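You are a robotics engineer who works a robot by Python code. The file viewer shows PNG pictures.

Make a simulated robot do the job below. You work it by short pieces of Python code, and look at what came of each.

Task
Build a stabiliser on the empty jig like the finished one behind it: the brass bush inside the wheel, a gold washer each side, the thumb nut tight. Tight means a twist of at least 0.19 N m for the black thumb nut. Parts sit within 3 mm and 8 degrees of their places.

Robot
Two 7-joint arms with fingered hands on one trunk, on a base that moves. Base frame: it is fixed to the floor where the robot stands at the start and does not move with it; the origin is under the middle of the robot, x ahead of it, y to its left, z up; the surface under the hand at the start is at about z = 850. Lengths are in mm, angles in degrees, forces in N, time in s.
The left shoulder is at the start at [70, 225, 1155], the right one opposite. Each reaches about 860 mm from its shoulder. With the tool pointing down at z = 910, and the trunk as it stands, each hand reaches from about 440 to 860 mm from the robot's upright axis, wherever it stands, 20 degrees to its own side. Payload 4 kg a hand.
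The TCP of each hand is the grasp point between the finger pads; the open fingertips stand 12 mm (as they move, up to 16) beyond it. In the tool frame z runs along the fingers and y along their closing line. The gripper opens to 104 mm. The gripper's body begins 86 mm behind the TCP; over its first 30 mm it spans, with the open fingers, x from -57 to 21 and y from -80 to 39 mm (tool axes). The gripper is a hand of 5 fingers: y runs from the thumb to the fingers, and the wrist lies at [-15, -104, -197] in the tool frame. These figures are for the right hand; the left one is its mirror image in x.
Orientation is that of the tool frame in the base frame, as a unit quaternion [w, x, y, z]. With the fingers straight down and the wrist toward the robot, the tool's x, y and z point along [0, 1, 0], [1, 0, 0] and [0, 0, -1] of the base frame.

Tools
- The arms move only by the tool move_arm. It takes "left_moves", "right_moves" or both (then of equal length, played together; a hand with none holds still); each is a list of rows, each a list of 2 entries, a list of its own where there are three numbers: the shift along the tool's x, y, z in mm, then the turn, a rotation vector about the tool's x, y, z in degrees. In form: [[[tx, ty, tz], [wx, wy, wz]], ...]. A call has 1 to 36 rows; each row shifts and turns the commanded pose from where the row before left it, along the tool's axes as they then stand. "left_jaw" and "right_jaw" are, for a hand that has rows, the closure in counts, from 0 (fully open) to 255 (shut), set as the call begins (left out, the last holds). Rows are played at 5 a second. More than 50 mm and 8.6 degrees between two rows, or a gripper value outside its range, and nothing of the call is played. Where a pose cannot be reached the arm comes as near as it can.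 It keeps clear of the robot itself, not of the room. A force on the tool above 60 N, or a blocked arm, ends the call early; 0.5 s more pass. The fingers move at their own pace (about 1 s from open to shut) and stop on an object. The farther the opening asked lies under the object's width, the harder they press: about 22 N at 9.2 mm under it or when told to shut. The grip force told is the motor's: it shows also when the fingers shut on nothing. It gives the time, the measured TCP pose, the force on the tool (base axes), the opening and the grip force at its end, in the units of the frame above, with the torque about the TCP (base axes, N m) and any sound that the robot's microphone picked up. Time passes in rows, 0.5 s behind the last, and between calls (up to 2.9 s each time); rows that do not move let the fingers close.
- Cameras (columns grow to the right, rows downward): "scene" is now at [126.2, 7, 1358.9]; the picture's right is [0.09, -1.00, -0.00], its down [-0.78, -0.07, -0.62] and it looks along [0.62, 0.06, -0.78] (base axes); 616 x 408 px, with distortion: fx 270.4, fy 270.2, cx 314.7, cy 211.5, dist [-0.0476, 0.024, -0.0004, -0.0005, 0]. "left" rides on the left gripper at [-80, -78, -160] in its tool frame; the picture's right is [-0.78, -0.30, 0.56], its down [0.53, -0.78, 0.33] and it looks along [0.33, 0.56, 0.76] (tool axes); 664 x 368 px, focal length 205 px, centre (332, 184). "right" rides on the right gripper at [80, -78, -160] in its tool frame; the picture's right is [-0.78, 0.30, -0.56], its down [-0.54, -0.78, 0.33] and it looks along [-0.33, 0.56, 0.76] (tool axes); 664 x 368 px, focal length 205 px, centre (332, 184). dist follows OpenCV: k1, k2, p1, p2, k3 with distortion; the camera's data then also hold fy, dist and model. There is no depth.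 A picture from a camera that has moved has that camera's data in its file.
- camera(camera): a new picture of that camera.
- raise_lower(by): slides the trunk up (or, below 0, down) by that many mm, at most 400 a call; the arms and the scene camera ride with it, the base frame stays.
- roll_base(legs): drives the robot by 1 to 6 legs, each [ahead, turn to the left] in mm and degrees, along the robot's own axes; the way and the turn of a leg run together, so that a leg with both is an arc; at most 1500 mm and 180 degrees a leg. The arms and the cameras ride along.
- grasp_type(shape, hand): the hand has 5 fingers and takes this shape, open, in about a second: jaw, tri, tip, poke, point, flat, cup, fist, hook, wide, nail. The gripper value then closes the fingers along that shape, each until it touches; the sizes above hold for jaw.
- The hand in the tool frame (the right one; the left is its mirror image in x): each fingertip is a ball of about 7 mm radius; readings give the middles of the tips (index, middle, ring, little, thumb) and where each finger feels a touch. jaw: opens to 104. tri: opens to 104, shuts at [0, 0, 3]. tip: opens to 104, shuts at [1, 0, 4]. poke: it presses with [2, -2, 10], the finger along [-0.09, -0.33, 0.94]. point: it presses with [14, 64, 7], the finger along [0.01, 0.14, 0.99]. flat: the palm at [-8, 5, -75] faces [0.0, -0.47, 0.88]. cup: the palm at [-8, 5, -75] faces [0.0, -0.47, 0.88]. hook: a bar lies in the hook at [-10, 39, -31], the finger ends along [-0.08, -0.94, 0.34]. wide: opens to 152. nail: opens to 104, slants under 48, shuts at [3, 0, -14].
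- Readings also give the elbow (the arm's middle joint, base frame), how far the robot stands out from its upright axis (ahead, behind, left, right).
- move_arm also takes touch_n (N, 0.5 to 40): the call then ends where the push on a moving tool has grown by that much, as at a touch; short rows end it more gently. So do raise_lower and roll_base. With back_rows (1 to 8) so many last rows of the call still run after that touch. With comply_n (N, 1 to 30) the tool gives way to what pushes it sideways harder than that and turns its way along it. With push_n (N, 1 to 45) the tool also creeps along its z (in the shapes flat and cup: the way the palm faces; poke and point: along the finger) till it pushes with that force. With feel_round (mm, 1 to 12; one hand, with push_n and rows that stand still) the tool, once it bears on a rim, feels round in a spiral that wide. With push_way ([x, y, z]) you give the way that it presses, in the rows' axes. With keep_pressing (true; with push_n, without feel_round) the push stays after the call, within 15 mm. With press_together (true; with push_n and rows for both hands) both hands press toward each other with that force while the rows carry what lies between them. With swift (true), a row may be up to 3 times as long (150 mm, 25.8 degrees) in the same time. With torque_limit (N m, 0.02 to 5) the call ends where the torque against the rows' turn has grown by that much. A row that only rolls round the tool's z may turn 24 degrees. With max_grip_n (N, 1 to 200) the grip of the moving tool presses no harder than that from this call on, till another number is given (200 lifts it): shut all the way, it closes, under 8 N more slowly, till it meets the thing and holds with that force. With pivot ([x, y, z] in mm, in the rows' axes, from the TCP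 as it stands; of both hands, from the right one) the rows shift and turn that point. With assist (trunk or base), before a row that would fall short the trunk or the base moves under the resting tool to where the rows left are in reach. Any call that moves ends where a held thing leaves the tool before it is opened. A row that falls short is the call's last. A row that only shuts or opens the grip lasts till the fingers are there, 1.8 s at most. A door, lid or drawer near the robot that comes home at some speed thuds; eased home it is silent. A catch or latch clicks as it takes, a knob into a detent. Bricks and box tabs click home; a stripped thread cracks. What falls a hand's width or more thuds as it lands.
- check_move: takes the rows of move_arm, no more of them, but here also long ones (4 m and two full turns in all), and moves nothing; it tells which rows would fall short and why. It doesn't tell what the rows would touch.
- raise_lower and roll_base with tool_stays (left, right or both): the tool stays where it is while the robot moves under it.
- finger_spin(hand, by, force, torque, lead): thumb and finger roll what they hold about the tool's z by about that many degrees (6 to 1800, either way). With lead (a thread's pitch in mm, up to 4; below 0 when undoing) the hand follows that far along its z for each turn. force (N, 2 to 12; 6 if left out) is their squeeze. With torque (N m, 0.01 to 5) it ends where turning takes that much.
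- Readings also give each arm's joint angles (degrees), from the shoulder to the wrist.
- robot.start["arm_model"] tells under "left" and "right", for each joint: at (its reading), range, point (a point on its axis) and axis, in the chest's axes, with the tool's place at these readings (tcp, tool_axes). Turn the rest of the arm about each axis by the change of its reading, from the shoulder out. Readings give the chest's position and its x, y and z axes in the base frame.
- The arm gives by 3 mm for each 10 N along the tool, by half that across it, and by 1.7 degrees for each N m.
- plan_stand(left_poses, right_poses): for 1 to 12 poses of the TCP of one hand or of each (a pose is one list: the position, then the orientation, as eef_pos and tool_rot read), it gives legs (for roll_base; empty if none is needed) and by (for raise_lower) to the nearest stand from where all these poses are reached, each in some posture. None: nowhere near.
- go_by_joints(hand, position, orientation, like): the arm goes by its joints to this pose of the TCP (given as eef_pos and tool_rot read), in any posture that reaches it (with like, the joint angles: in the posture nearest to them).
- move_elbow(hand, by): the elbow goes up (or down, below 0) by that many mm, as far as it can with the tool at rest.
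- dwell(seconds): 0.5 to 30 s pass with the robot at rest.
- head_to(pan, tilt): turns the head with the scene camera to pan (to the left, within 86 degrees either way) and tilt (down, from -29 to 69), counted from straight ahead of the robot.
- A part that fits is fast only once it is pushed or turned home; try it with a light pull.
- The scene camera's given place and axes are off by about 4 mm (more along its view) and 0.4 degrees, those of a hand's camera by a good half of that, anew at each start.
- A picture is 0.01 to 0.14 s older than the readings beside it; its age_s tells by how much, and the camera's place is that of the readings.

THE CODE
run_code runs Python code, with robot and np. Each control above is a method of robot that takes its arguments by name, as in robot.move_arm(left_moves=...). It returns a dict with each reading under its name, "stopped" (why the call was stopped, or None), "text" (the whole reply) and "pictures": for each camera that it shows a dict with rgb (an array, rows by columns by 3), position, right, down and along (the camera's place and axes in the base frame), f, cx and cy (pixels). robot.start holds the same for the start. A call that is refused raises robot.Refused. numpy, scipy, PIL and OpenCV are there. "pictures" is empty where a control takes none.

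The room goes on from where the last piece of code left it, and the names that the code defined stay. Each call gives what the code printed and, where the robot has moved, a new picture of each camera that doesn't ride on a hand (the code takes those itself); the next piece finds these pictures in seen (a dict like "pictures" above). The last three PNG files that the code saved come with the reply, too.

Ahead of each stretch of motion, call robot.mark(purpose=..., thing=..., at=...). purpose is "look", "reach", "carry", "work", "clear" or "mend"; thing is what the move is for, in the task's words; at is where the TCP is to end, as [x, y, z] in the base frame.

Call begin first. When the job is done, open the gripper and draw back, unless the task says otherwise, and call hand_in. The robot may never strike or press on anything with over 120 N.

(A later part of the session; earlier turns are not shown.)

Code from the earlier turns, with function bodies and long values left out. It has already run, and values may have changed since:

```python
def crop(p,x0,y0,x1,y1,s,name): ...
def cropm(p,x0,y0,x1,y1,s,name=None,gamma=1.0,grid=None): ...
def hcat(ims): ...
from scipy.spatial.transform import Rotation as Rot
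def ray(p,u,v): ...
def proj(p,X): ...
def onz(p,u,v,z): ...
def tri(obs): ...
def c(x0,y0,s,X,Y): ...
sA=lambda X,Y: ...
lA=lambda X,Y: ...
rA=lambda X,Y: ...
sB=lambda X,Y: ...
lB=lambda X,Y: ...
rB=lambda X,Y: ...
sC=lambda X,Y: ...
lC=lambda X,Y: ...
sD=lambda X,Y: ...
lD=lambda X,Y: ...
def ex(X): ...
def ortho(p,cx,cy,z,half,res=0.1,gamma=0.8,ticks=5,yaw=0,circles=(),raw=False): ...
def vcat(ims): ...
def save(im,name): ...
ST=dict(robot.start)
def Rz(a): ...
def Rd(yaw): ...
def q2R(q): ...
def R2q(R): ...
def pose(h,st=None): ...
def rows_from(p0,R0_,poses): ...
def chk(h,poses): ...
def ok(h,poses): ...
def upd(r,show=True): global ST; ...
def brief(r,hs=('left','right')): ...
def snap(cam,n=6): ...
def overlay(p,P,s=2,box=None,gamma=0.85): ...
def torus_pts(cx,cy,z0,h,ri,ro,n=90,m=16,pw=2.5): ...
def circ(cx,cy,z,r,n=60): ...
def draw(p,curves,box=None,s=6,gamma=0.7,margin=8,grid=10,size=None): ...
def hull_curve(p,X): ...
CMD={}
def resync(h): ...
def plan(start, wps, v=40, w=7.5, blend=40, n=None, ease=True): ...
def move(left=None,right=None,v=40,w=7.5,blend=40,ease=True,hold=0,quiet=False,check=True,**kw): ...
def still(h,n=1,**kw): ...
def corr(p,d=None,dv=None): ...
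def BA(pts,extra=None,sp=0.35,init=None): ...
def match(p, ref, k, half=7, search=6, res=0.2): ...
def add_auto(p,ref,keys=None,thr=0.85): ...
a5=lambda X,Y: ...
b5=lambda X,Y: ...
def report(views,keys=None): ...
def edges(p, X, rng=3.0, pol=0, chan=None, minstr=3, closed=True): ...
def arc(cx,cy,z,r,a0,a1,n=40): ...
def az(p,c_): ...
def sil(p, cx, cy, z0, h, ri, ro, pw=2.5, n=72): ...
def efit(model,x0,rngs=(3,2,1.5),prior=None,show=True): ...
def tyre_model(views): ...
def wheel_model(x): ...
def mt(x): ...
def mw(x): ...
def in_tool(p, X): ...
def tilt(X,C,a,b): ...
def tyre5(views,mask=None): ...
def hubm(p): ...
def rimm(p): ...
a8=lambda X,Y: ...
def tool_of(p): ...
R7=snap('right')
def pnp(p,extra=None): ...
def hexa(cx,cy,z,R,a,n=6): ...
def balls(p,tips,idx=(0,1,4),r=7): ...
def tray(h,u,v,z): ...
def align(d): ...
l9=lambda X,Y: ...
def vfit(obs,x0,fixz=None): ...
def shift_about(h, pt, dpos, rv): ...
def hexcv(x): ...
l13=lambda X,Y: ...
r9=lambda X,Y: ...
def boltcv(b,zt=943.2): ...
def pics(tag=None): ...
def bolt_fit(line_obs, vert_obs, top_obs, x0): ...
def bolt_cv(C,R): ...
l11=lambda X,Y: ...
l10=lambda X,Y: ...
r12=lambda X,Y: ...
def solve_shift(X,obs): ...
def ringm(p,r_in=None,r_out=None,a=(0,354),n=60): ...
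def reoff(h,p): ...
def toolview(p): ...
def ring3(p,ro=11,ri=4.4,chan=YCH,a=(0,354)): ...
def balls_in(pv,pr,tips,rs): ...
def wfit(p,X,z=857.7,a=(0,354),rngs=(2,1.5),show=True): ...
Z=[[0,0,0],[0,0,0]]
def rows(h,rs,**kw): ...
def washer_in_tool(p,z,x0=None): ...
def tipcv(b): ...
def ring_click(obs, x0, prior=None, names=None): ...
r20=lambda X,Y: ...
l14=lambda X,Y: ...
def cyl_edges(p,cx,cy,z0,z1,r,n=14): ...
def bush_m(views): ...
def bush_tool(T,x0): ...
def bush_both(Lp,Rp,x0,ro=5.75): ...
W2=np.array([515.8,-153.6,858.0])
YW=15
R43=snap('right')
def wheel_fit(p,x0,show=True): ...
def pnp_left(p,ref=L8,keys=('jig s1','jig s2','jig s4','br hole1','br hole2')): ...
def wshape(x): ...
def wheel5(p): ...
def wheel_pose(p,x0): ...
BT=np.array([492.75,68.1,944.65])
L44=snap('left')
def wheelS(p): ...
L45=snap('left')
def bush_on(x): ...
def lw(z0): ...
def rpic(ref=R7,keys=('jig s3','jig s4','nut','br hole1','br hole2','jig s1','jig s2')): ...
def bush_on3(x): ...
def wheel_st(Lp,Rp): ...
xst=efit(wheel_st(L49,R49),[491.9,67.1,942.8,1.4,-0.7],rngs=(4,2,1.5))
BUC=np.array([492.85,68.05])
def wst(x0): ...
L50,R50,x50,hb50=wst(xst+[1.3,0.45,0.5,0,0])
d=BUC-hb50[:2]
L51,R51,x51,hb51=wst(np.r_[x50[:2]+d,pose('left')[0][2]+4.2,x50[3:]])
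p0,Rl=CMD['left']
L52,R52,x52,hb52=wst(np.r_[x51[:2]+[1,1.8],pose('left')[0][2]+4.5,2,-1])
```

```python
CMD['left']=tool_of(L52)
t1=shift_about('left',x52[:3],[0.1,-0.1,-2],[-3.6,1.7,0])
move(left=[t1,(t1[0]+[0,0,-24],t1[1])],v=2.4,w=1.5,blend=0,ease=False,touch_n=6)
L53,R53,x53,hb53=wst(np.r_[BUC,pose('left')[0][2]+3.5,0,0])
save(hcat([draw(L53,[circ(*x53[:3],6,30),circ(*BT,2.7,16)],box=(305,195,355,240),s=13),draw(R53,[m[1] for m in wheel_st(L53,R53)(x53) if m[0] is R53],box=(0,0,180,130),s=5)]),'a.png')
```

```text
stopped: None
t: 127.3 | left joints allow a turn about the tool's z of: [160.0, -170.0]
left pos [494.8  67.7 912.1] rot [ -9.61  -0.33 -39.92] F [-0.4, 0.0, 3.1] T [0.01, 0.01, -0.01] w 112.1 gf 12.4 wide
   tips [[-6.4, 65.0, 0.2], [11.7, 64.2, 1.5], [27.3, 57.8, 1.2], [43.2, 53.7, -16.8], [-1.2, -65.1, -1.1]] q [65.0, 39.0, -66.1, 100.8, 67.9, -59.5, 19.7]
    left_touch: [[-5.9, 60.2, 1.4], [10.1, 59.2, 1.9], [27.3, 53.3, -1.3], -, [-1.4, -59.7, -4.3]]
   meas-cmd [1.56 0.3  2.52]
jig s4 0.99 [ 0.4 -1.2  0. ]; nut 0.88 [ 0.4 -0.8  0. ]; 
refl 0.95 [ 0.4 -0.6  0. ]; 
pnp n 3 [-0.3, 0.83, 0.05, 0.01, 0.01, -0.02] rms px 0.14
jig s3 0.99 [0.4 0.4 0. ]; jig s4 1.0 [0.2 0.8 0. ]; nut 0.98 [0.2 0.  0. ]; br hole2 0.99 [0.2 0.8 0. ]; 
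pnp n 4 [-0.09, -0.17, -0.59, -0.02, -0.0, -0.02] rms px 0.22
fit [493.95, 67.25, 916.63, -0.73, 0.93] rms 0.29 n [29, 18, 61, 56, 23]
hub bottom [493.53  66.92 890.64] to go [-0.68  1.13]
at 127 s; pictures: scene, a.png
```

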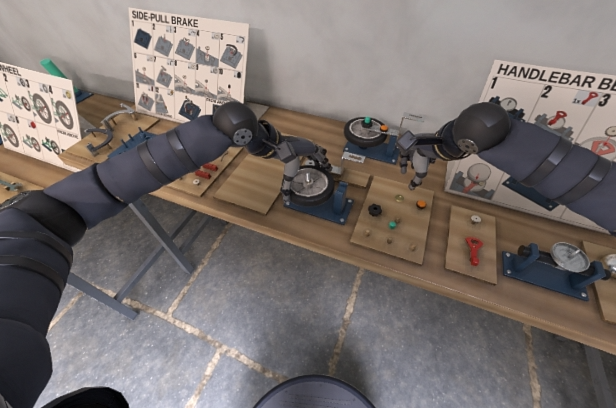

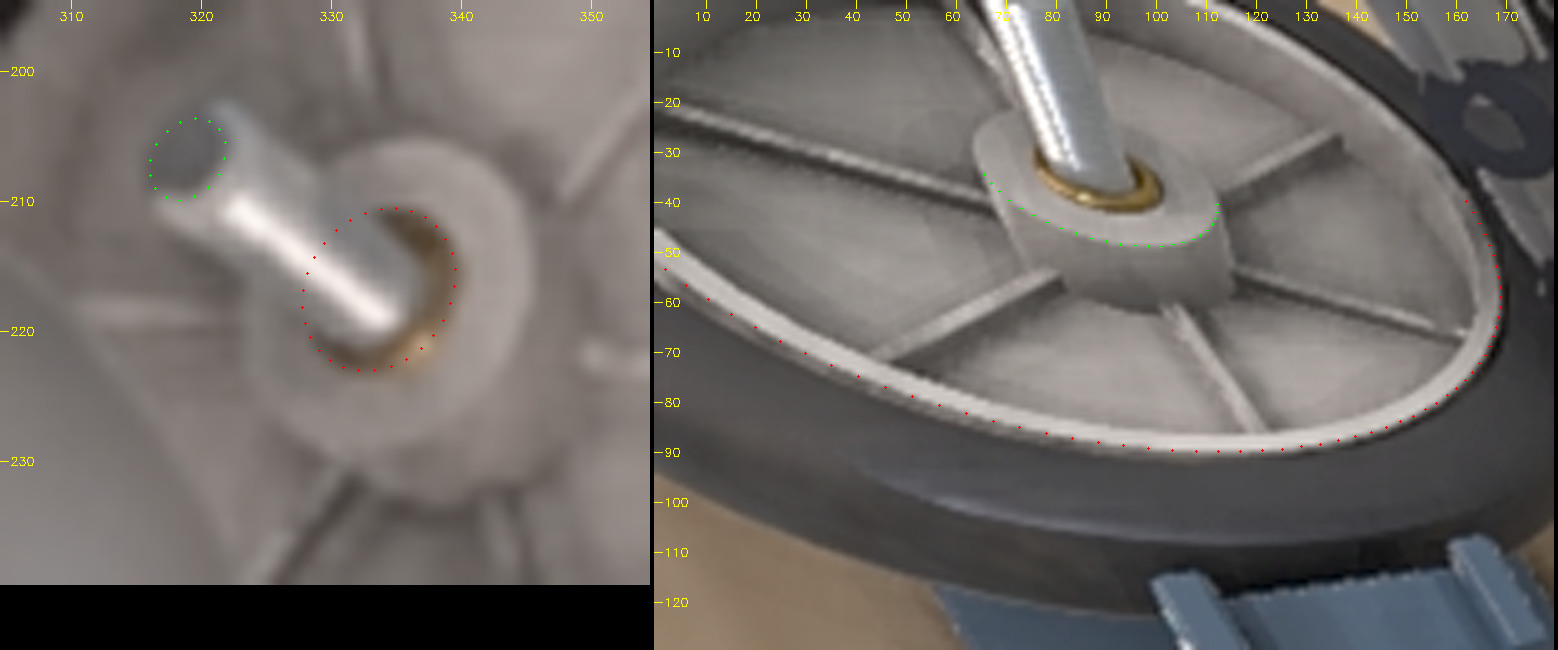

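```python
robot.mark(purpose='work',thing='press the wheel home',at=pose('left')[0].tolist())
way=(pose('left')[1].T@np.array([0,0,-1.])).round(4).tolist()
r=still('left',4,push_n=15,push_way=way)
robot.mark(purpose='clear',thing='wheel',at=[520,190,960])
r=still('left',2,left_jaw=15); resync('left')
L54,R54,x54,hb54=wst(np.r_[BUC,916.6,0,0])
save(hcat([draw(L54,[circ(*x54[:3],6,30),circ(*BT,2.7,16)],box=(305,195,355,240),s=13),draw(R54,[m[1] for m in wheel_st(L54,R54)(x54) if m[0] is R54],box=(0,0,180,130),s=5)]),'a.png')
```

```text
stopped: None
t: 128.3 | left joints allow a turn about the tool's z of: [160.0, -170.0]
left pos [495.3  66.  910.9] rot [ -9.61  -0.83 -39.92] F [-0.4, 1.8, 12.3] T [0.04, 0.0, -0.01] w 111.5 gf 12.2 wide
   tips [[-7.9, 65.4, 0.0], [11.1, 64.1, 2.1], [27.3, 57.8, 1.2], [43.2, 53.7, -16.8], [-0.7, -65.0, -2.5]] q [64.7, 39.0, -66.1, 100.7, 67.6, -59.0, 19.6]
    left_mean force: [-0.64, 0.99, 9.21]
    left_touch: [[-5.5, 59.9, -0.4], [9.6, 59.0, 2.5], [26.0, 53.1, -2.0], -, [-1.9, -60.0, -7.3]]
stopped: None
t: 131.2 | left joints allow a turn about the tool's z of: [160.0, -170.0]
left pos [495.7  67.6 913.1] rot [ -9.85  -0.91 -39.91] F [0.7, -0.3, 0.5] T [-0.01, -0.03, 0.04] w 143.9 gf 0.1 wide
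   tips [[-5.8, 78.3, -11.3], [10.7, 78.7, -9.0], [27.6, 78.9, -12.8], [44.9, 74.9, -33.5], [-0.2, -79.8, -10.8]] q [64.6, 39.1, -65.8, 100.9, 67.8, -58.9, 19.6]
    left_mean force: [0.01, 0.13, 0.17]
jig s4 0.99 [0.4 1.4 0. ]; nut 0.92 [0.6 1.8 0. ]; 
refl 0.96 [-0.4  2.8  0. ]; 
pnp n 3 [-0.51, -0.75, 0.64, -0.08, 0.01, -0.0] rms px 0.19
jig s3 1.0 [0.4 0.4 0. ]; jig s4 1.0 [0.2 0.8 0. ]; nut 0.97 [0.4 0.  0. ]; br hole2 0.99 [0.4 1.  0. ]; 
pnp n 4 [-0.13, -0.16, -0.74, -0.02, 0.0, -0.03] rms px 0.22
fit [494.52, 67.94, 916.31, -1.13, -0.58] rms 0.32 n [28, 21, 63, 56, 23]
hub bottom [494.78  67.43 890.32] to go [-1.93  0.62]
at 131 s; pictures: scene, a.png
```

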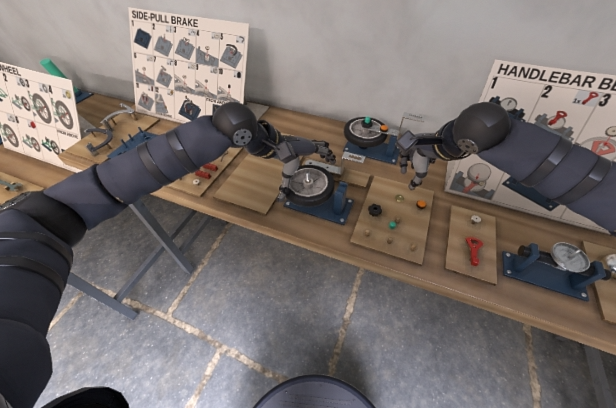

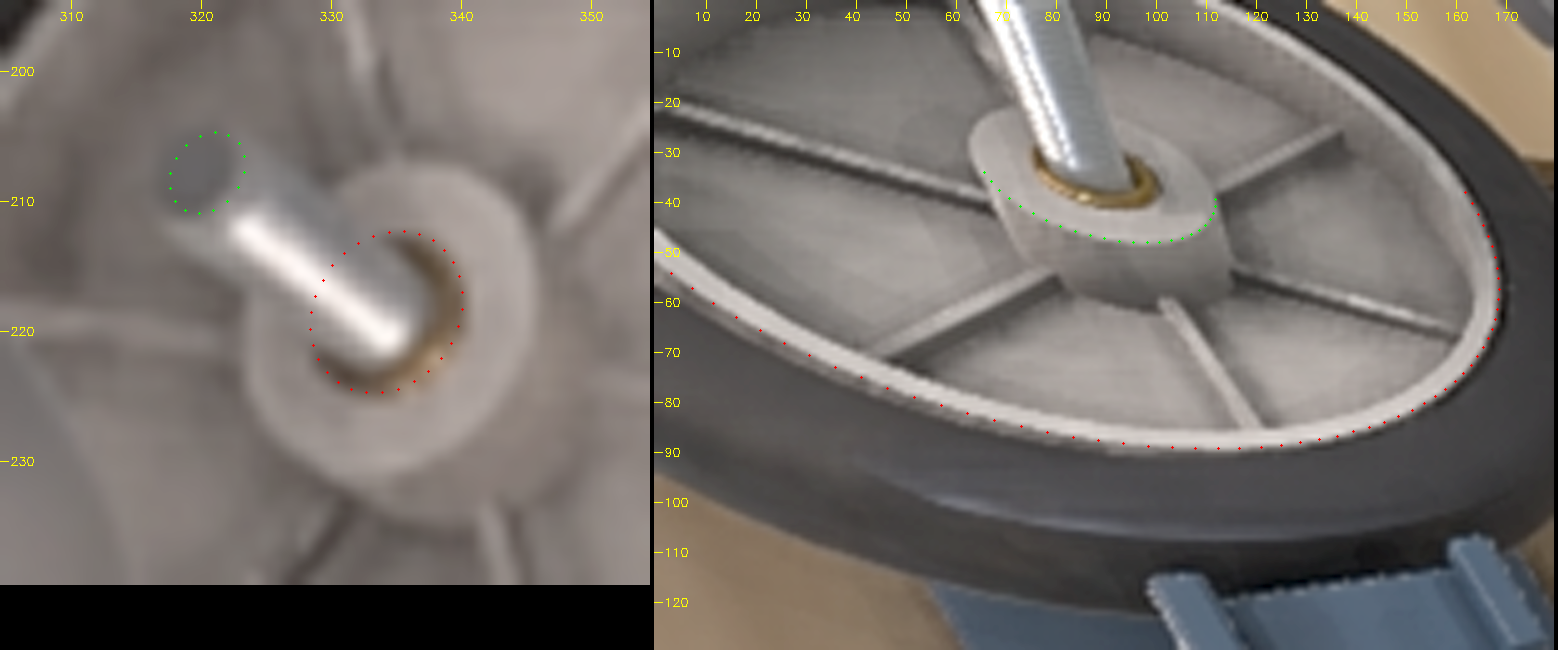

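```python
CMD['left']=tool_of(L54)
p0,Rl=CMD['left']
RP=Rot.from_euler('x',-12,degrees=True).as_matrix()@Rd(-40)
move(left=[(p0+[0,0,66],Rl),(np.array([535,175,972.]),RP),(np.array([540,205,935.]),RP)],v=28,blend=14)
robot.mark(purpose='reach',thing='second gold washer',at=[516,-156,853])
xw=wfit(R54,W2,z=858.0); W2=np.array([xw[0],xw[1],858.0])
reoff('right',R54)
r=upd(robot.grasp_type(shape='nail',hand='right'))
g=np.array([W2[0],W2[1],853.3])-Rd(YW)@np.array([2.3,0,0])
move(right=[(g+[0,0,22],Rd(YW))],v=9,right_jaw=174)
move(right=[(g,Rd(YW))],v=8)
R55=rpic(R43,('jig s3','jig s4','nut','br hole2'))
xw=wfit(R55,W2,z=858.0); print('washer in tool',in_tool(R55,[xw[0],xw[1],858]),in_tool(R55,W2))
save(draw(R55,[circ(*W2,11,30)]+balls(R55,ST['right_fingertips'],(0,4)),box=(290,175,380,290),s=8),'a.png')
```

```text
stopped: None
t: 133.9 | left joints allow a turn about the tool's z of: [100.0, -200.0]
left pos [537.2 205.7 923.7] rot [-11.51  -3.56 -39.66] F [-0.2, -0.3, 0.7] T [-0.01, 0.01, 0.01] w 143.9 gf 0.1 wide
   tips [[-5.8, 78.3, -11.3], [10.7, 78.7, -9.0], [27.6, 78.9, -12.8], [44.9, 74.9, -33.5], [-0.2, -79.8, -10.8]] q [62.3, 51.1, -58.2, 89.9, 87.5, -56.4, -7.4]
   meas-cmd [ -2.8   0.7 -11.3]
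fit [515.41, -154.05, 10.45] rms 0.6 n [48]
tool [ 517.47 -156.49  928.05] reading [ 517.7 -158.2  929.1] rot err [ 0.02 -0.   -0.06]
stopped: None
t: 137.6 | right joints allow a turn about the tool's z of: [320.0, -20.0]
right pos [ 515.8 -157.6  877.3] rot [ 0.08 -0.08 14.95] F [-0.3, 0.8, 1.1] T [-0.02, 0.02, -0.01] w 32.8 gf 0.0 nail
   tips [[2.3, 23.0, -13.6], [-8.8, -4.1, -47.8], [-25.2, -7.5, -55.6], [-36.0, -8.5, -61.1], [1.2, -23.9, -14.5]] q [67.1, 45.4, -73.9, 104.3, -131.3, 66.0, -133.9]
   meas-cmd [-0.21 -1.33  2.  ]
stopped: None
t: 138.8 | right joints allow a turn about the tool's z of: [320.0, -20.0]
right pos [ 515.1 -156.5  854.8] rot [ 0.08  0.08 14.95] F [0.8, 0.2, 0.2] T [0.0, -0.02, 0.05] w 33.4 gf 0.1 nail
   tips [[1.5, 24.1, -12.5], [-8.8, -4.1, -47.8], [-25.2, -7.5, -55.6], [-35.8, -7.6, -62.5], [1.1, -25.1, -14.6]] q [65.0, 45.2, -74.9, 103.4, -133.6, 63.8, -133.2]
   meas-cmd [-0.91 -0.23  1.5 ]
jig s3 0.98 [-0.2 -0.2  0. ]; jig s4 0.99 [-0.4  0.2  0. ]; nut 0.93 [-0.6 -0.6  0. ]; br hole2 0.98 [-0.2  0.   0. ]; 
pnp n 4 [0.52, 0.39, -0.62, -0.01, -0.03, 0.01] rms px 0.26
fit [515.74, -153.09, 10.95] rms 0.38 n [60]
washer in tool [ 2.98  0.71 -5.32] [ 2.14  0.15 -5.32]
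at 139 s; pictures: scene, a.png
```

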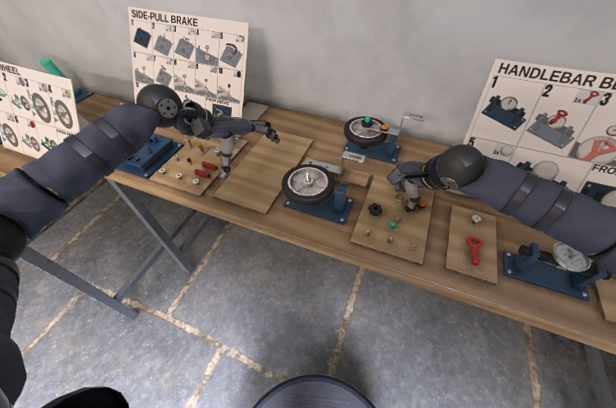

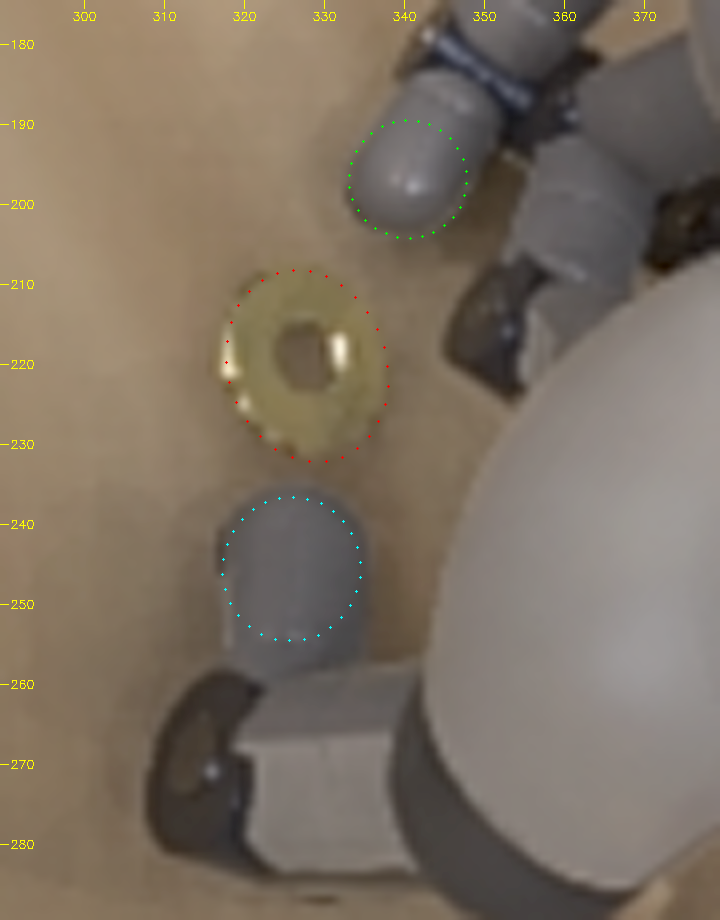

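```python
Sx=snap('scene'); Rx_=snap('right'); Lx=snap('left')
save(overlay(Sx,{},2),'/tmp/a.png'); save(overlay(Rx_,{},2),'/tmp/b.png'); save(overlay(Lx,{},2),'/tmp/c.png')
print(ST['right_eef_pos'],ST['right_fingertips'],ST['right_grip_width'])
```

```text
[515.1, -156.5, 854.8] [[1.5, 24.1, -12.5], [-8.8, -4.1, -47.8], [-25.2, -7.5, -55.6], [-35.8, -7.6, -62.5], [1.1, -25.1, -14.6]] 33.4
at 139 s; pictures: a.png, b.png, c.png
```

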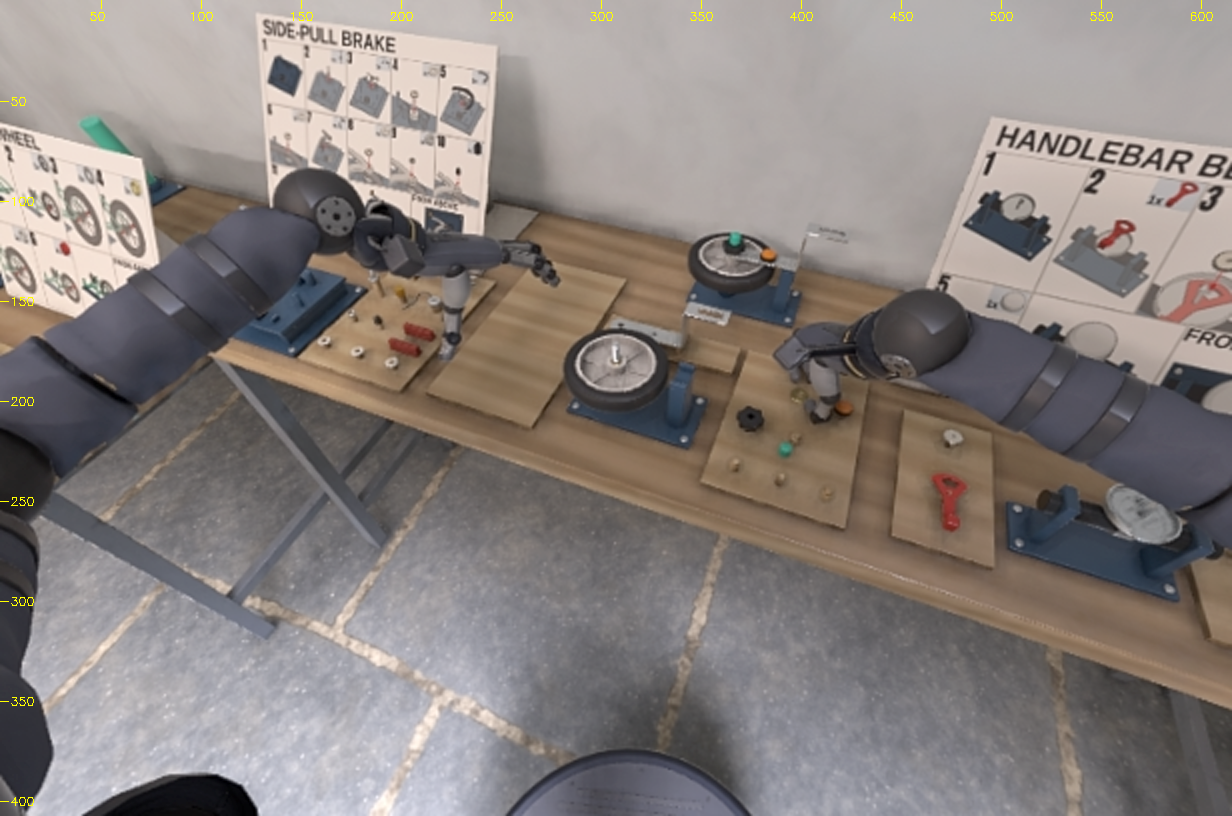

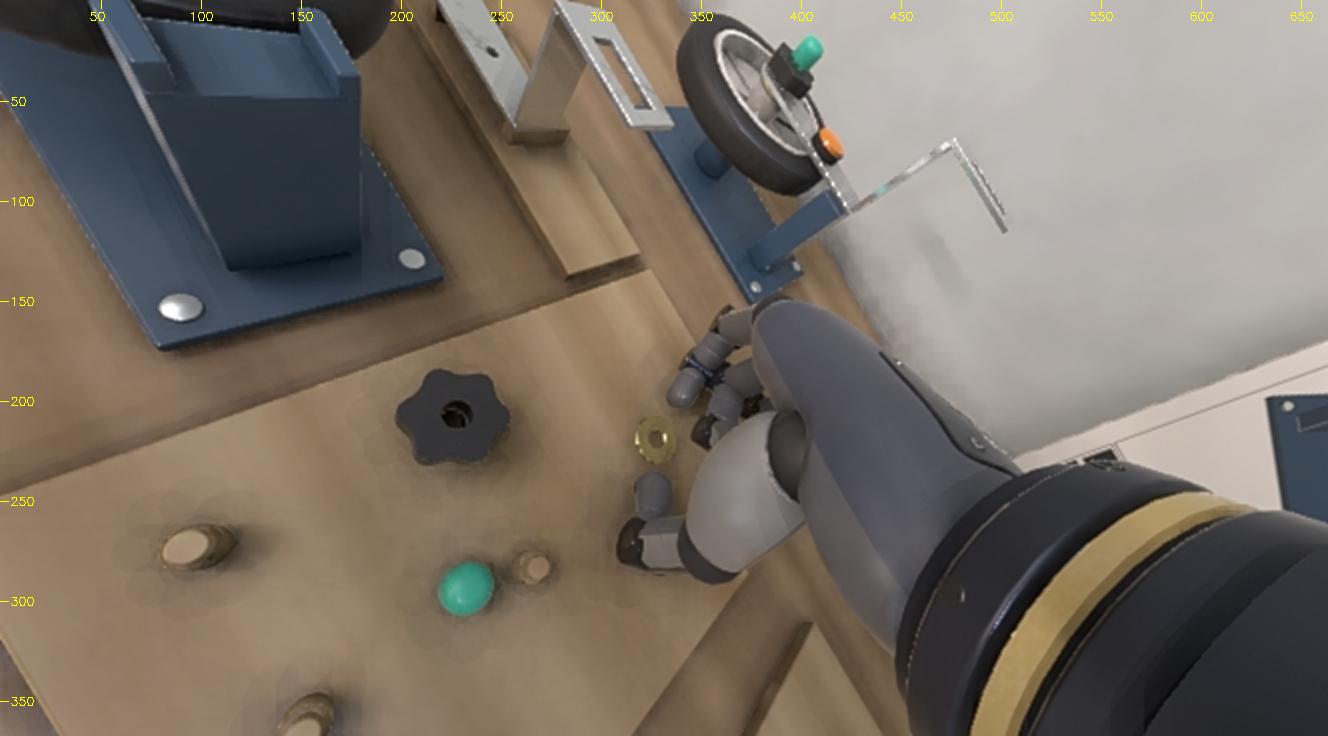

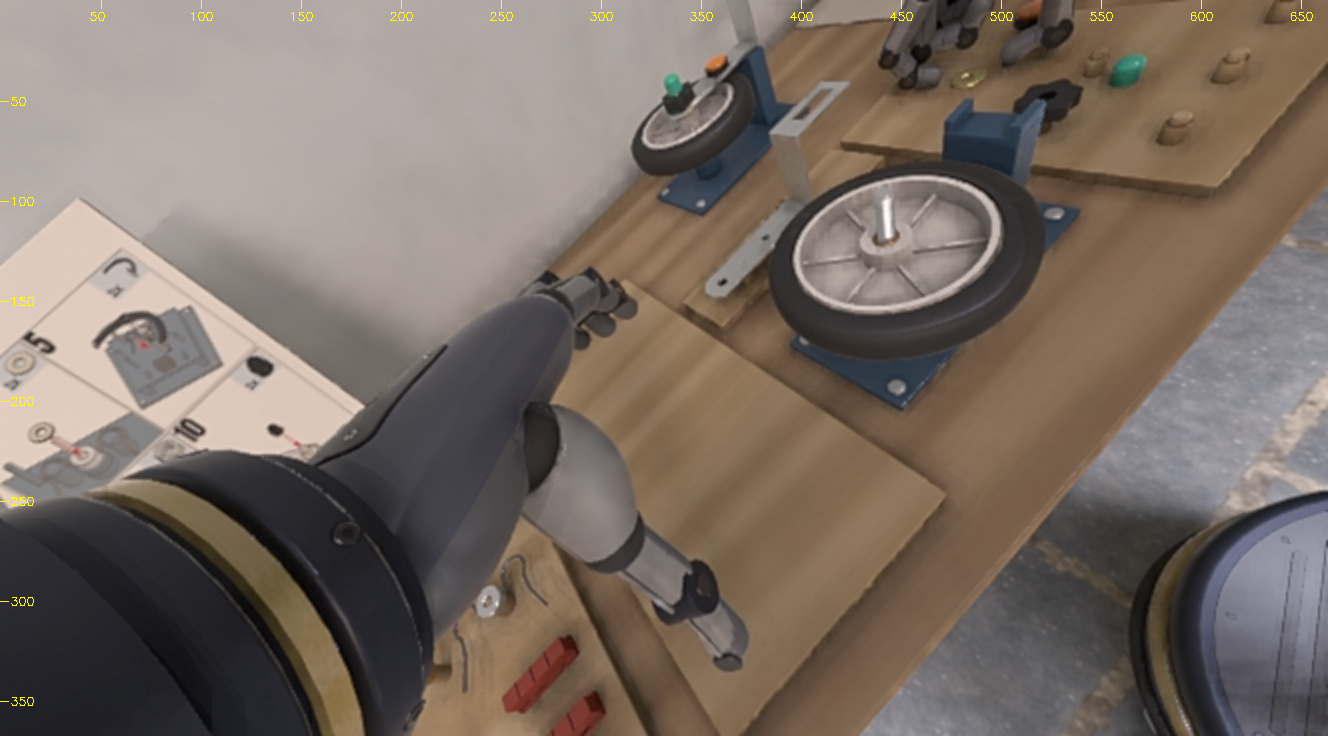

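```python
robot.mark(purpose='reach',thing='second gold washer',at=[516,-156,851])
r=rows('right',[[[0.5,0.6,0],[0,0,0]]]+[Z]*4,push_n=3)
r=rows('right',[Z]*5,right_jaw=255,max_grip_n=5,push_n=3); resync('right')
R56=snap('right')
save(cropm(R56,280,170,400,290,7,None,0.8,10),'/tmp/a.png')
```

```text
stopped: None
t: 140.0 | right joints allow a turn about the tool's z of: [320.0, -20.0]
right pos [ 515.8 -157.1  850.6] rot [ 0.16 -0.16 14.95] F [0.6, -0.8, 3.7] T [0.03, -0.06, -0.01] w 33.6 gf 0.0 nail
   tips [[1.7, 22.6, -14.0], [-8.8, -4.1, -47.8], [-25.2, -7.5, -55.6], [-35.8, -7.6, -62.5], [1.1, -25.1, -14.6]] q [64.6, 45.0, -75.0, 103.0, -134.2, 63.3, -133.0]
    right_mean force: [0.14, -0.56, 1.74]
    right_touch: [[5.8, 19.4, -6.1], -, -, -, -]
stopped: None
t: 141.7 | right joints allow a turn about the tool's z of: [320.0, -20.0]
right pos [ 515.3 -157.   850.9] rot [ 0.24 -0.08 14.95] F [0.2, -0.3, 2.4] T [-0.01, 0.01, -0.01] w 15.6 gf 4.8 nail
   tips [[2.8, 15.1, -14.2], [-9.9, -4.1, -51.8], [-24.8, -7.3, -60.6], [-36.2, -7.7, -65.5], [1.6, -16.1, -15.0]] q [64.7, 45.0, -75.0, 103.1, -134.0, 63.4, -133.0]
    right_mean force: [0.64, -0.01, 3.25]
    right_touch: [[3.3, 9.5, -7.9], -, -, -, [0.0, -11.5, -6.8]]
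at 142 s; pictures: scene, a.png
```

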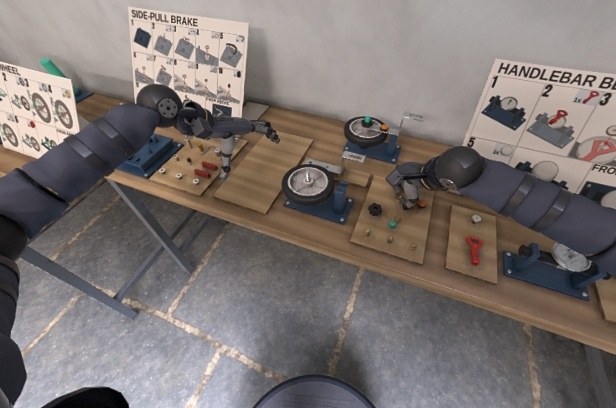

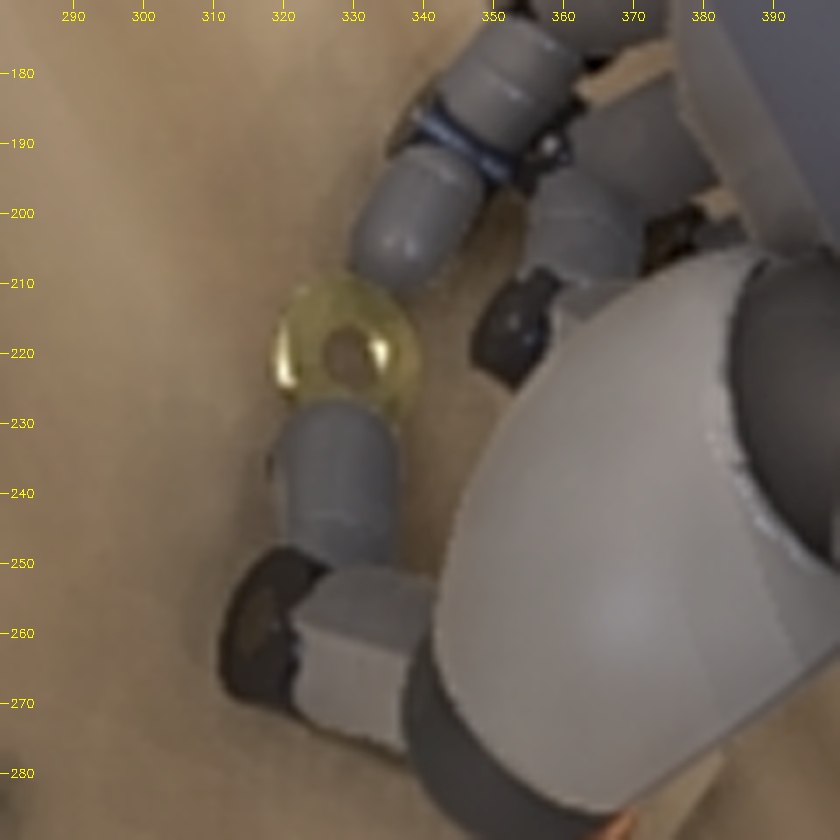

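```python
robot.mark(purpose='carry',thing='second gold washer',at=[493,68,922])
r=rows('right',[[[0,0,-8],[0,0,0]]]*4); resync('right')
R57=rpic(R55 if 0 else R7)
reoff('right',R57)
Wt,cv=washer_in_tool(R57,-7.1); print(Wt)
save(draw(toolview(R57),[m[1] for m in cv],(300,190,360,250),12),'/tmp/a.png')
```

```text
stopped: None
t: 143.0 | right joints allow a turn about the tool's z of: [320.0, -20.0]
right pos [ 515.3 -157.   882.1] rot [ 0.08  0.08 14.95] F [-0.8, 0.2, 0.1] T [0.02, 0.0, 0.03] w 13.9 gf 3.3 nail
   tips [[2.9, 13.8, -12.5], [-9.2, -2.5, -54.6], [-25.4, -5.6, -61.8], [-37.0, -6.9, -67.2], [3.8, -16.7, -14.0]] q [67.7, 45.3, -73.7, 104.6, -130.8, 66.7, -133.8]
    right_touch: [[2.4, 10.4, -6.8], -, -, -, [-0.4, -12.1, -6.1]]
jig s3 0.99 [ 0.  -0.2  0. ]; jig s4 0.97 [-0.6  0.   0. ]; nut 0.89 [-0.2 -0.8  0. ]; br hole1 0.97 [1.  1.2 0. ]; br hole2 0.99 [0.6 0.6 0. ]; 
pnp n 5 [0.6, 0.77, -1.54, -0.01, -0.0, -0.07] rms px 0.13
tool [ 516.1  -155.03  880.53] reading [ 515.3 -157.   882.1] rot err [ 0.11 -0.12 -0.09]
fit [3.47, 0.02] rms 0.48 n [13, 15, 4]
[ 3.47  0.02 -7.1 ]
at 143 s; pictures: scene, a.png
```

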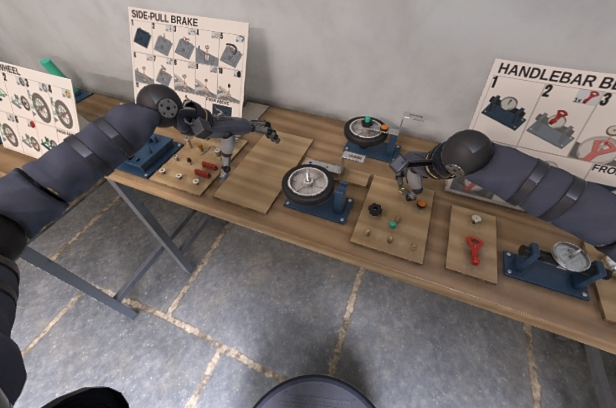

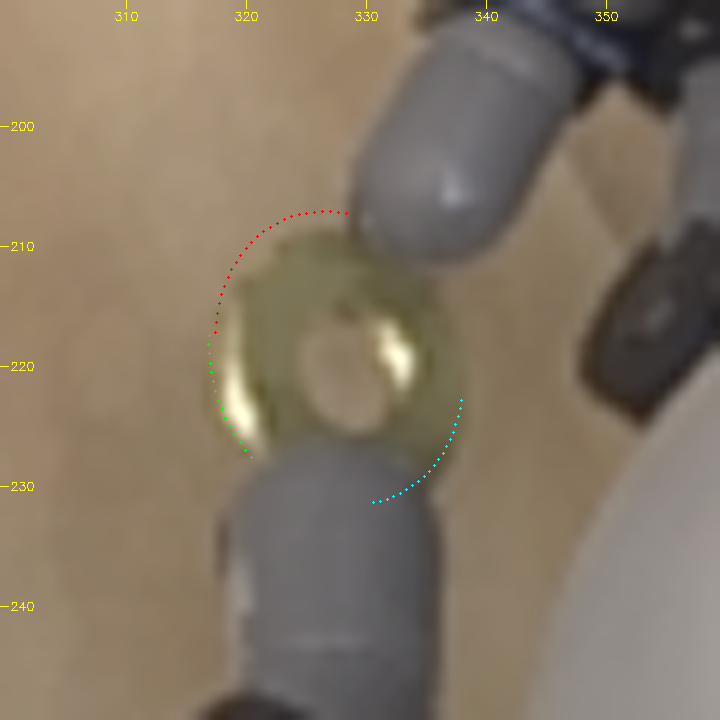

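```python
Wt=tray('right',328.5,220.2,-7.1); print(Wt)
BT=np.array([492.75,68.1,944.65])
Rg=Rd(27)
goal=BT+[0,0,6+1.8]-Rg@Wt; print(goal)
r=move(right=[(np.array([514,-145,945.]),Rd(16)),(np.array([497,30,957.]),Rd(26)),(goal,Rg)],v=40,blend=35)
L58,R58=pics(); reoff('right',R58)
T_,R_=tool_of(R58); Wb=T_+R_@Wt; print('washer',Wb)
cv=[circ(*Wb,11.1),circ(*Wb,4.2),circ(*BT,3.2)]
save(hcat([draw(R58,cv,(300,190,360,250),10),draw(L58,cv,(410,60,470,120),10)]),'/tmp/a.png')
save(hcat([cropm(R58,300,190,360,250,10,None,0.7,10),cropm(L58,410,60,470,120,10,None,0.7,10)]),'/tmp/b.png')
```

```text
[ 2.73 -0.73 -7.1 ]
[494.63  66.   945.35]
stopped: None
t: 145.4 | right joints allow a turn about the tool's z of: [110.0, -30.0]
right pos [493.1  64.1 947.3] rot [ 0.25 -0.08 26.91] F [0.2, 0.0, 0.0] T [0.04, -0.02, 0.02] w 13.8 gf 2.4 nail
   tips [[2.9, 13.8, -12.5], [-8.8, -3.8, -54.3], [-25.1, -6.2, -61.0], [-37.2, -6.3, -66.4], [3.8, -16.7, -14.0]] q [78.2, 14.9, -76.9, 94.3, -129.3, 76.6, -128.9]
    right_touch: [[1.6, 10.3, -6.3], -, -, -, [0.2, -12.1, -7.1]]
   meas-cmd [-1.53 -1.9   1.95]
jig s2 0.99 [ 0.4 -1.   0. ]; jig s4 0.97 [ 0.8 -1.   0. ]; br hole1 0.99 [ 0.4 -1.   0. ]; 
pnp n 3 [-0.38, 0.86, 0.08, 0.02, 0.02, -0.03] rms px 0.13
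jig s4 0.99 [-0.8 -0.8  0. ]; 
pnp n 1 [0.61, 0.51, -0.1, 0.03, -0.03, 0.02] rms px 0.08
tool [493.9   65.31 946.24] reading [493.1  64.1 947.3] rot err [ 0.17 -0.03 -0.17]
washer [492.02  67.4  953.35]
at 145 s; pictures: scene, a.png, b.png
```

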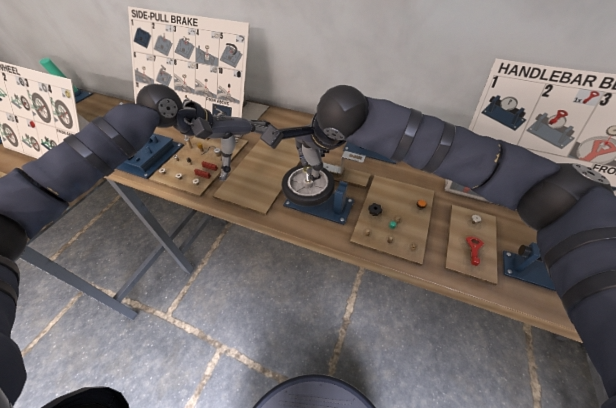

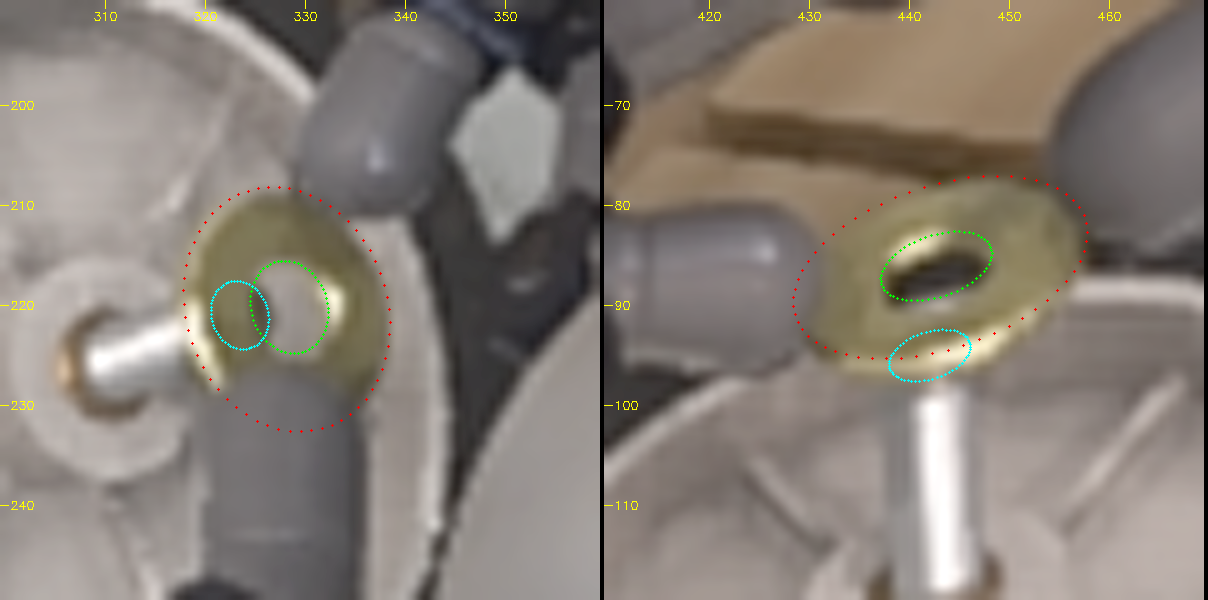

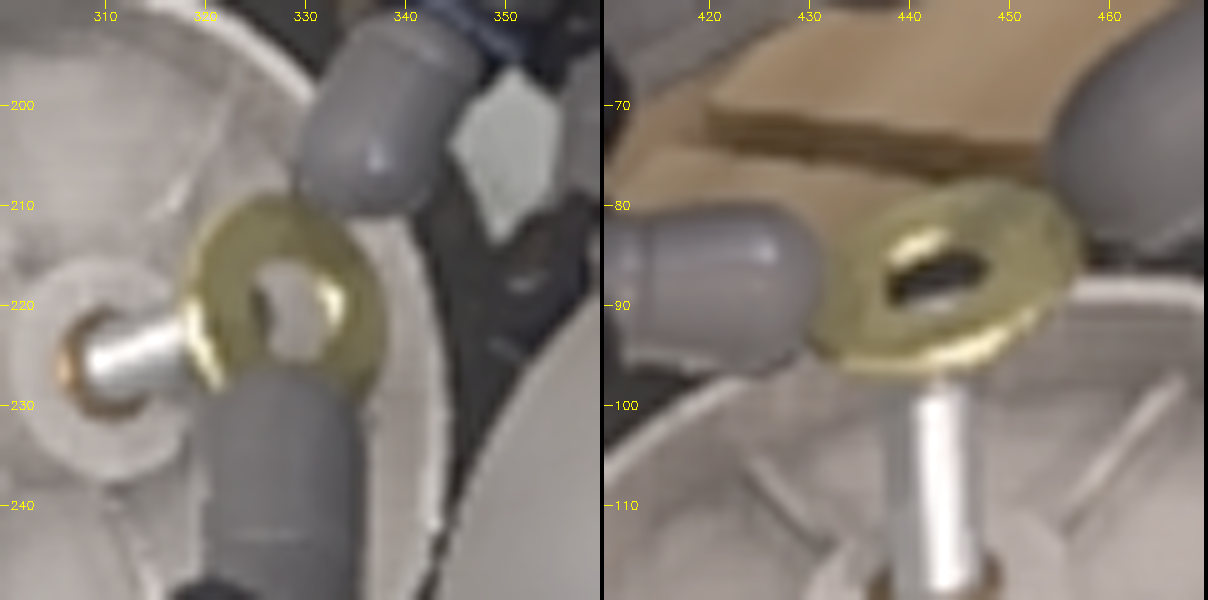

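```python
d=np.array([BT[0]-Wb[0],BT[1]-Wb[1],(BT[2]+1.2+1.8)-Wb[2]]); print(d)
r=move(right=[(CMD['right'][0]+d,CMD['right'][1])],v=3,touch_n=2)
L59,R59=pics()
T_,R_=tool_of(R59); Wb=T_+R_@Wt; print('washer',Wb)
cv=[circ(*Wb,11.1),circ(*Wb,4.2),circ(*BT,3.2),circ(BT[0],BT[1],917.2,4),circ(BT[0],BT[1],930,4)]
save(hcat([draw(R59,cv,(300,195,350,245),12),draw(L59,cv,(418,76,468,126),12)]),'/tmp/a.png')
save(hcat([cropm(R59,300,195,350,245,12,None,0.7,10),cropm(L59,418,76,468,126,12,None,0.7,10)]),'/tmp/b.png')
```

```text
[ 0.73  0.7  -5.7 ]
stopped: None
t: 146.5 | right joints allow a turn about the tool's z of: [110.0, -30.0]
right pos [494.5  64.5 940.4] rot [ 0.33 -0.16 26.91] F [-0.3, -0.4, 0.1] T [-0.01, 0.01, -0.02] w 13.8 gf 2.9 nail
   tips [[2.9, 13.8, -12.5], [-8.8, -3.8, -54.3], [-25.1, -6.2, -61.0], [-37.2, -6.3, -66.4], [3.8, -16.7, -14.0]] q [77.7, 14.9, -77.3, 94.1, -129.8, 75.9, -128.8]
    right_touch: [[2.1, 9.5, -6.9], -, -, -, [-0.4, -12.1, -6.5]]
   meas-cmd [-0.13 -1.52 -0.14]
jig s2 0.99 [ 0.4 -0.8  0. ]; jig s4 0.97 [ 0.6 -1.   0. ]; br hole1 0.98 [ 0.4 -1.   0. ]; 
pnp n 3 [-0.33, 0.65, -0.03, 0.03, 0.02, -0.01] rms px 0.09
jig s4 0.99 [ 1.6 -0.2  0. ]; 
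pnp n 1 [-1.25, 0.05, -0.14, 0.01, 0.04, -0.02] rms px 0.08
washer [493.25  66.92 946.1 ]
at 147 s; pictures: scene, a.png, b.png
```

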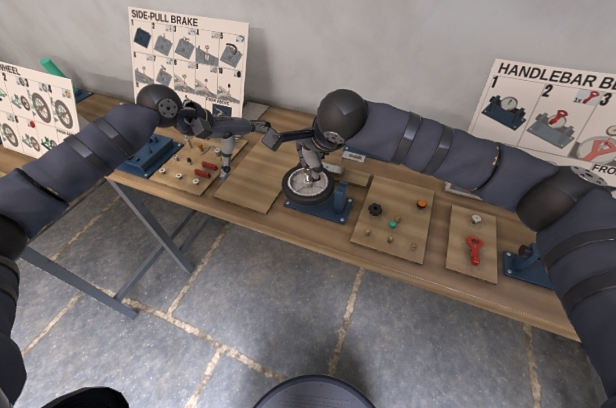

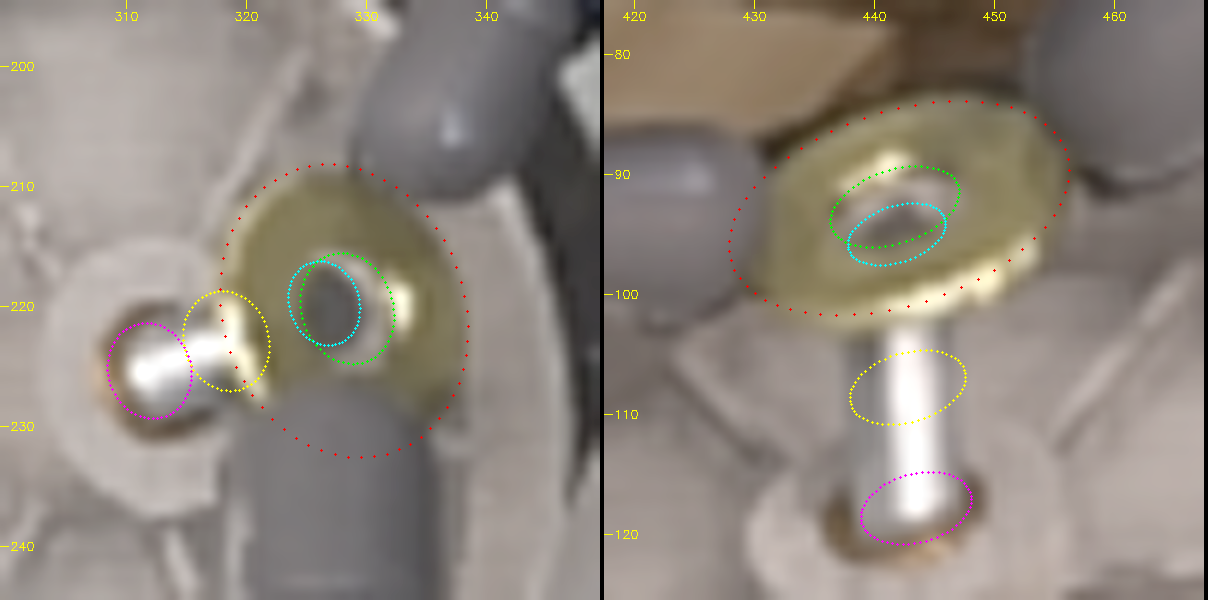

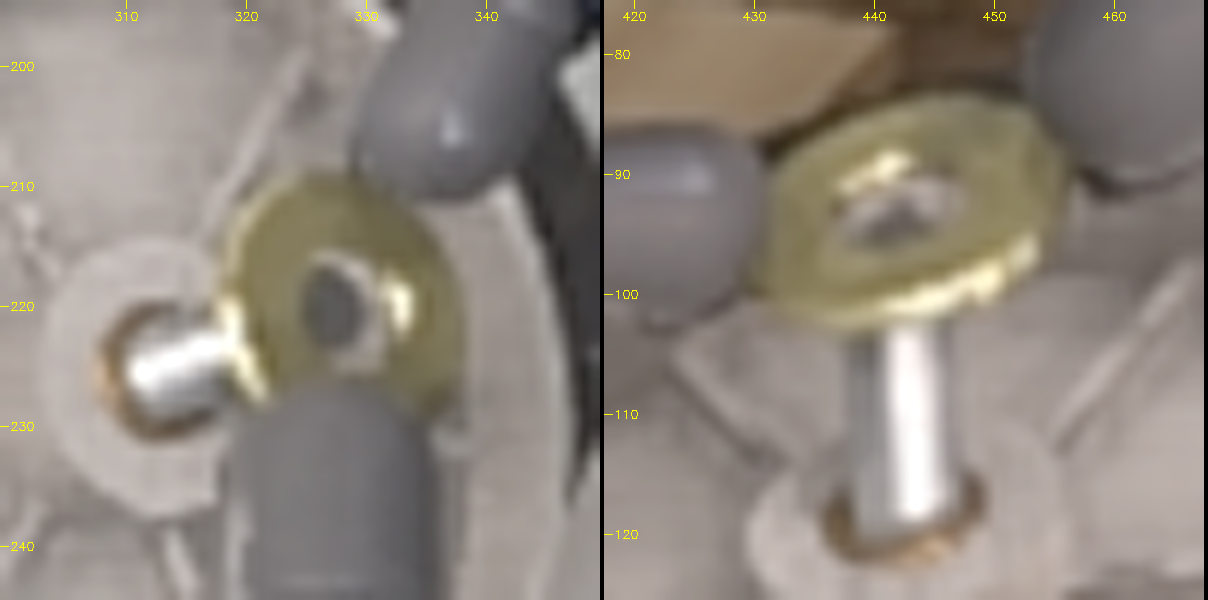

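```python
p0=CMD['right'][0].copy(); print(p0,T_)
dz=T_[2]-921.3
r=move(right=[(p0+[-0.3,0.6,-2],CMD['right'][1]),(p0+[-0.3,0.7,-dz],CMD['right'][1])],v=4,blend=1,touch_n=2)
L60,R60=pics()
T_,R_=tool_of(R60); Wb=T_+R_@Wt; print('washer',Wb)
save(hcat([cropm(R60,300,185,370,255,9,None,0.7,10),cropm(L60,408,70,478,140,9,None,0.7,10)]),'/tmp/b.png')
```

```text
[494.63  66.02 940.54] [495.13  64.86 938.99]
stopped: None
t: 148.4 | right joints allow a turn about the tool's z of: [110.0, -30.0]
right pos [494.3  64.8 923.3] rot [ 0.33 -0.16 26.91] F [-0.4, 0.9, 0.2] T [0.03, 0.0, 0.01] w 13.8 gf 2.5 nail
   tips [[2.9, 13.8, -12.5], [-8.8, -3.8, -54.3], [-25.1, -6.2, -61.0], [-37.2, -6.3, -66.4], [3.8, -16.7, -14.0]] q [75.7, 14.9, -77.6, 93.8, -131.7, 74.9, -128.9]
    right_touch: [[2.4, 9.9, -7.2], -, -, -, [-0.2, -13.1, -7.2]]
   meas-cmd [-0.03 -1.92  0.45]
jig s2 0.99 [ 0.2 -0.8  0. ]; jig s4 0.97 [ 0.8 -0.8  0. ]; br hole1 0.98 [ 0.4 -1.   0. ]; 
pnp n 3 [-0.28, 0.74, 0.11, 0.02, 0.02, -0.03] rms px 0.19
jig s4 0.99 [-0.4  0.8  0. ]; 
pnp n 1 [0.22, -0.44, 0.25, -0.03, -0.01, 0.0] rms px 0.07
washer [492.95  68.1  930.03]
at 148 s; pictures: scene, b.png
```

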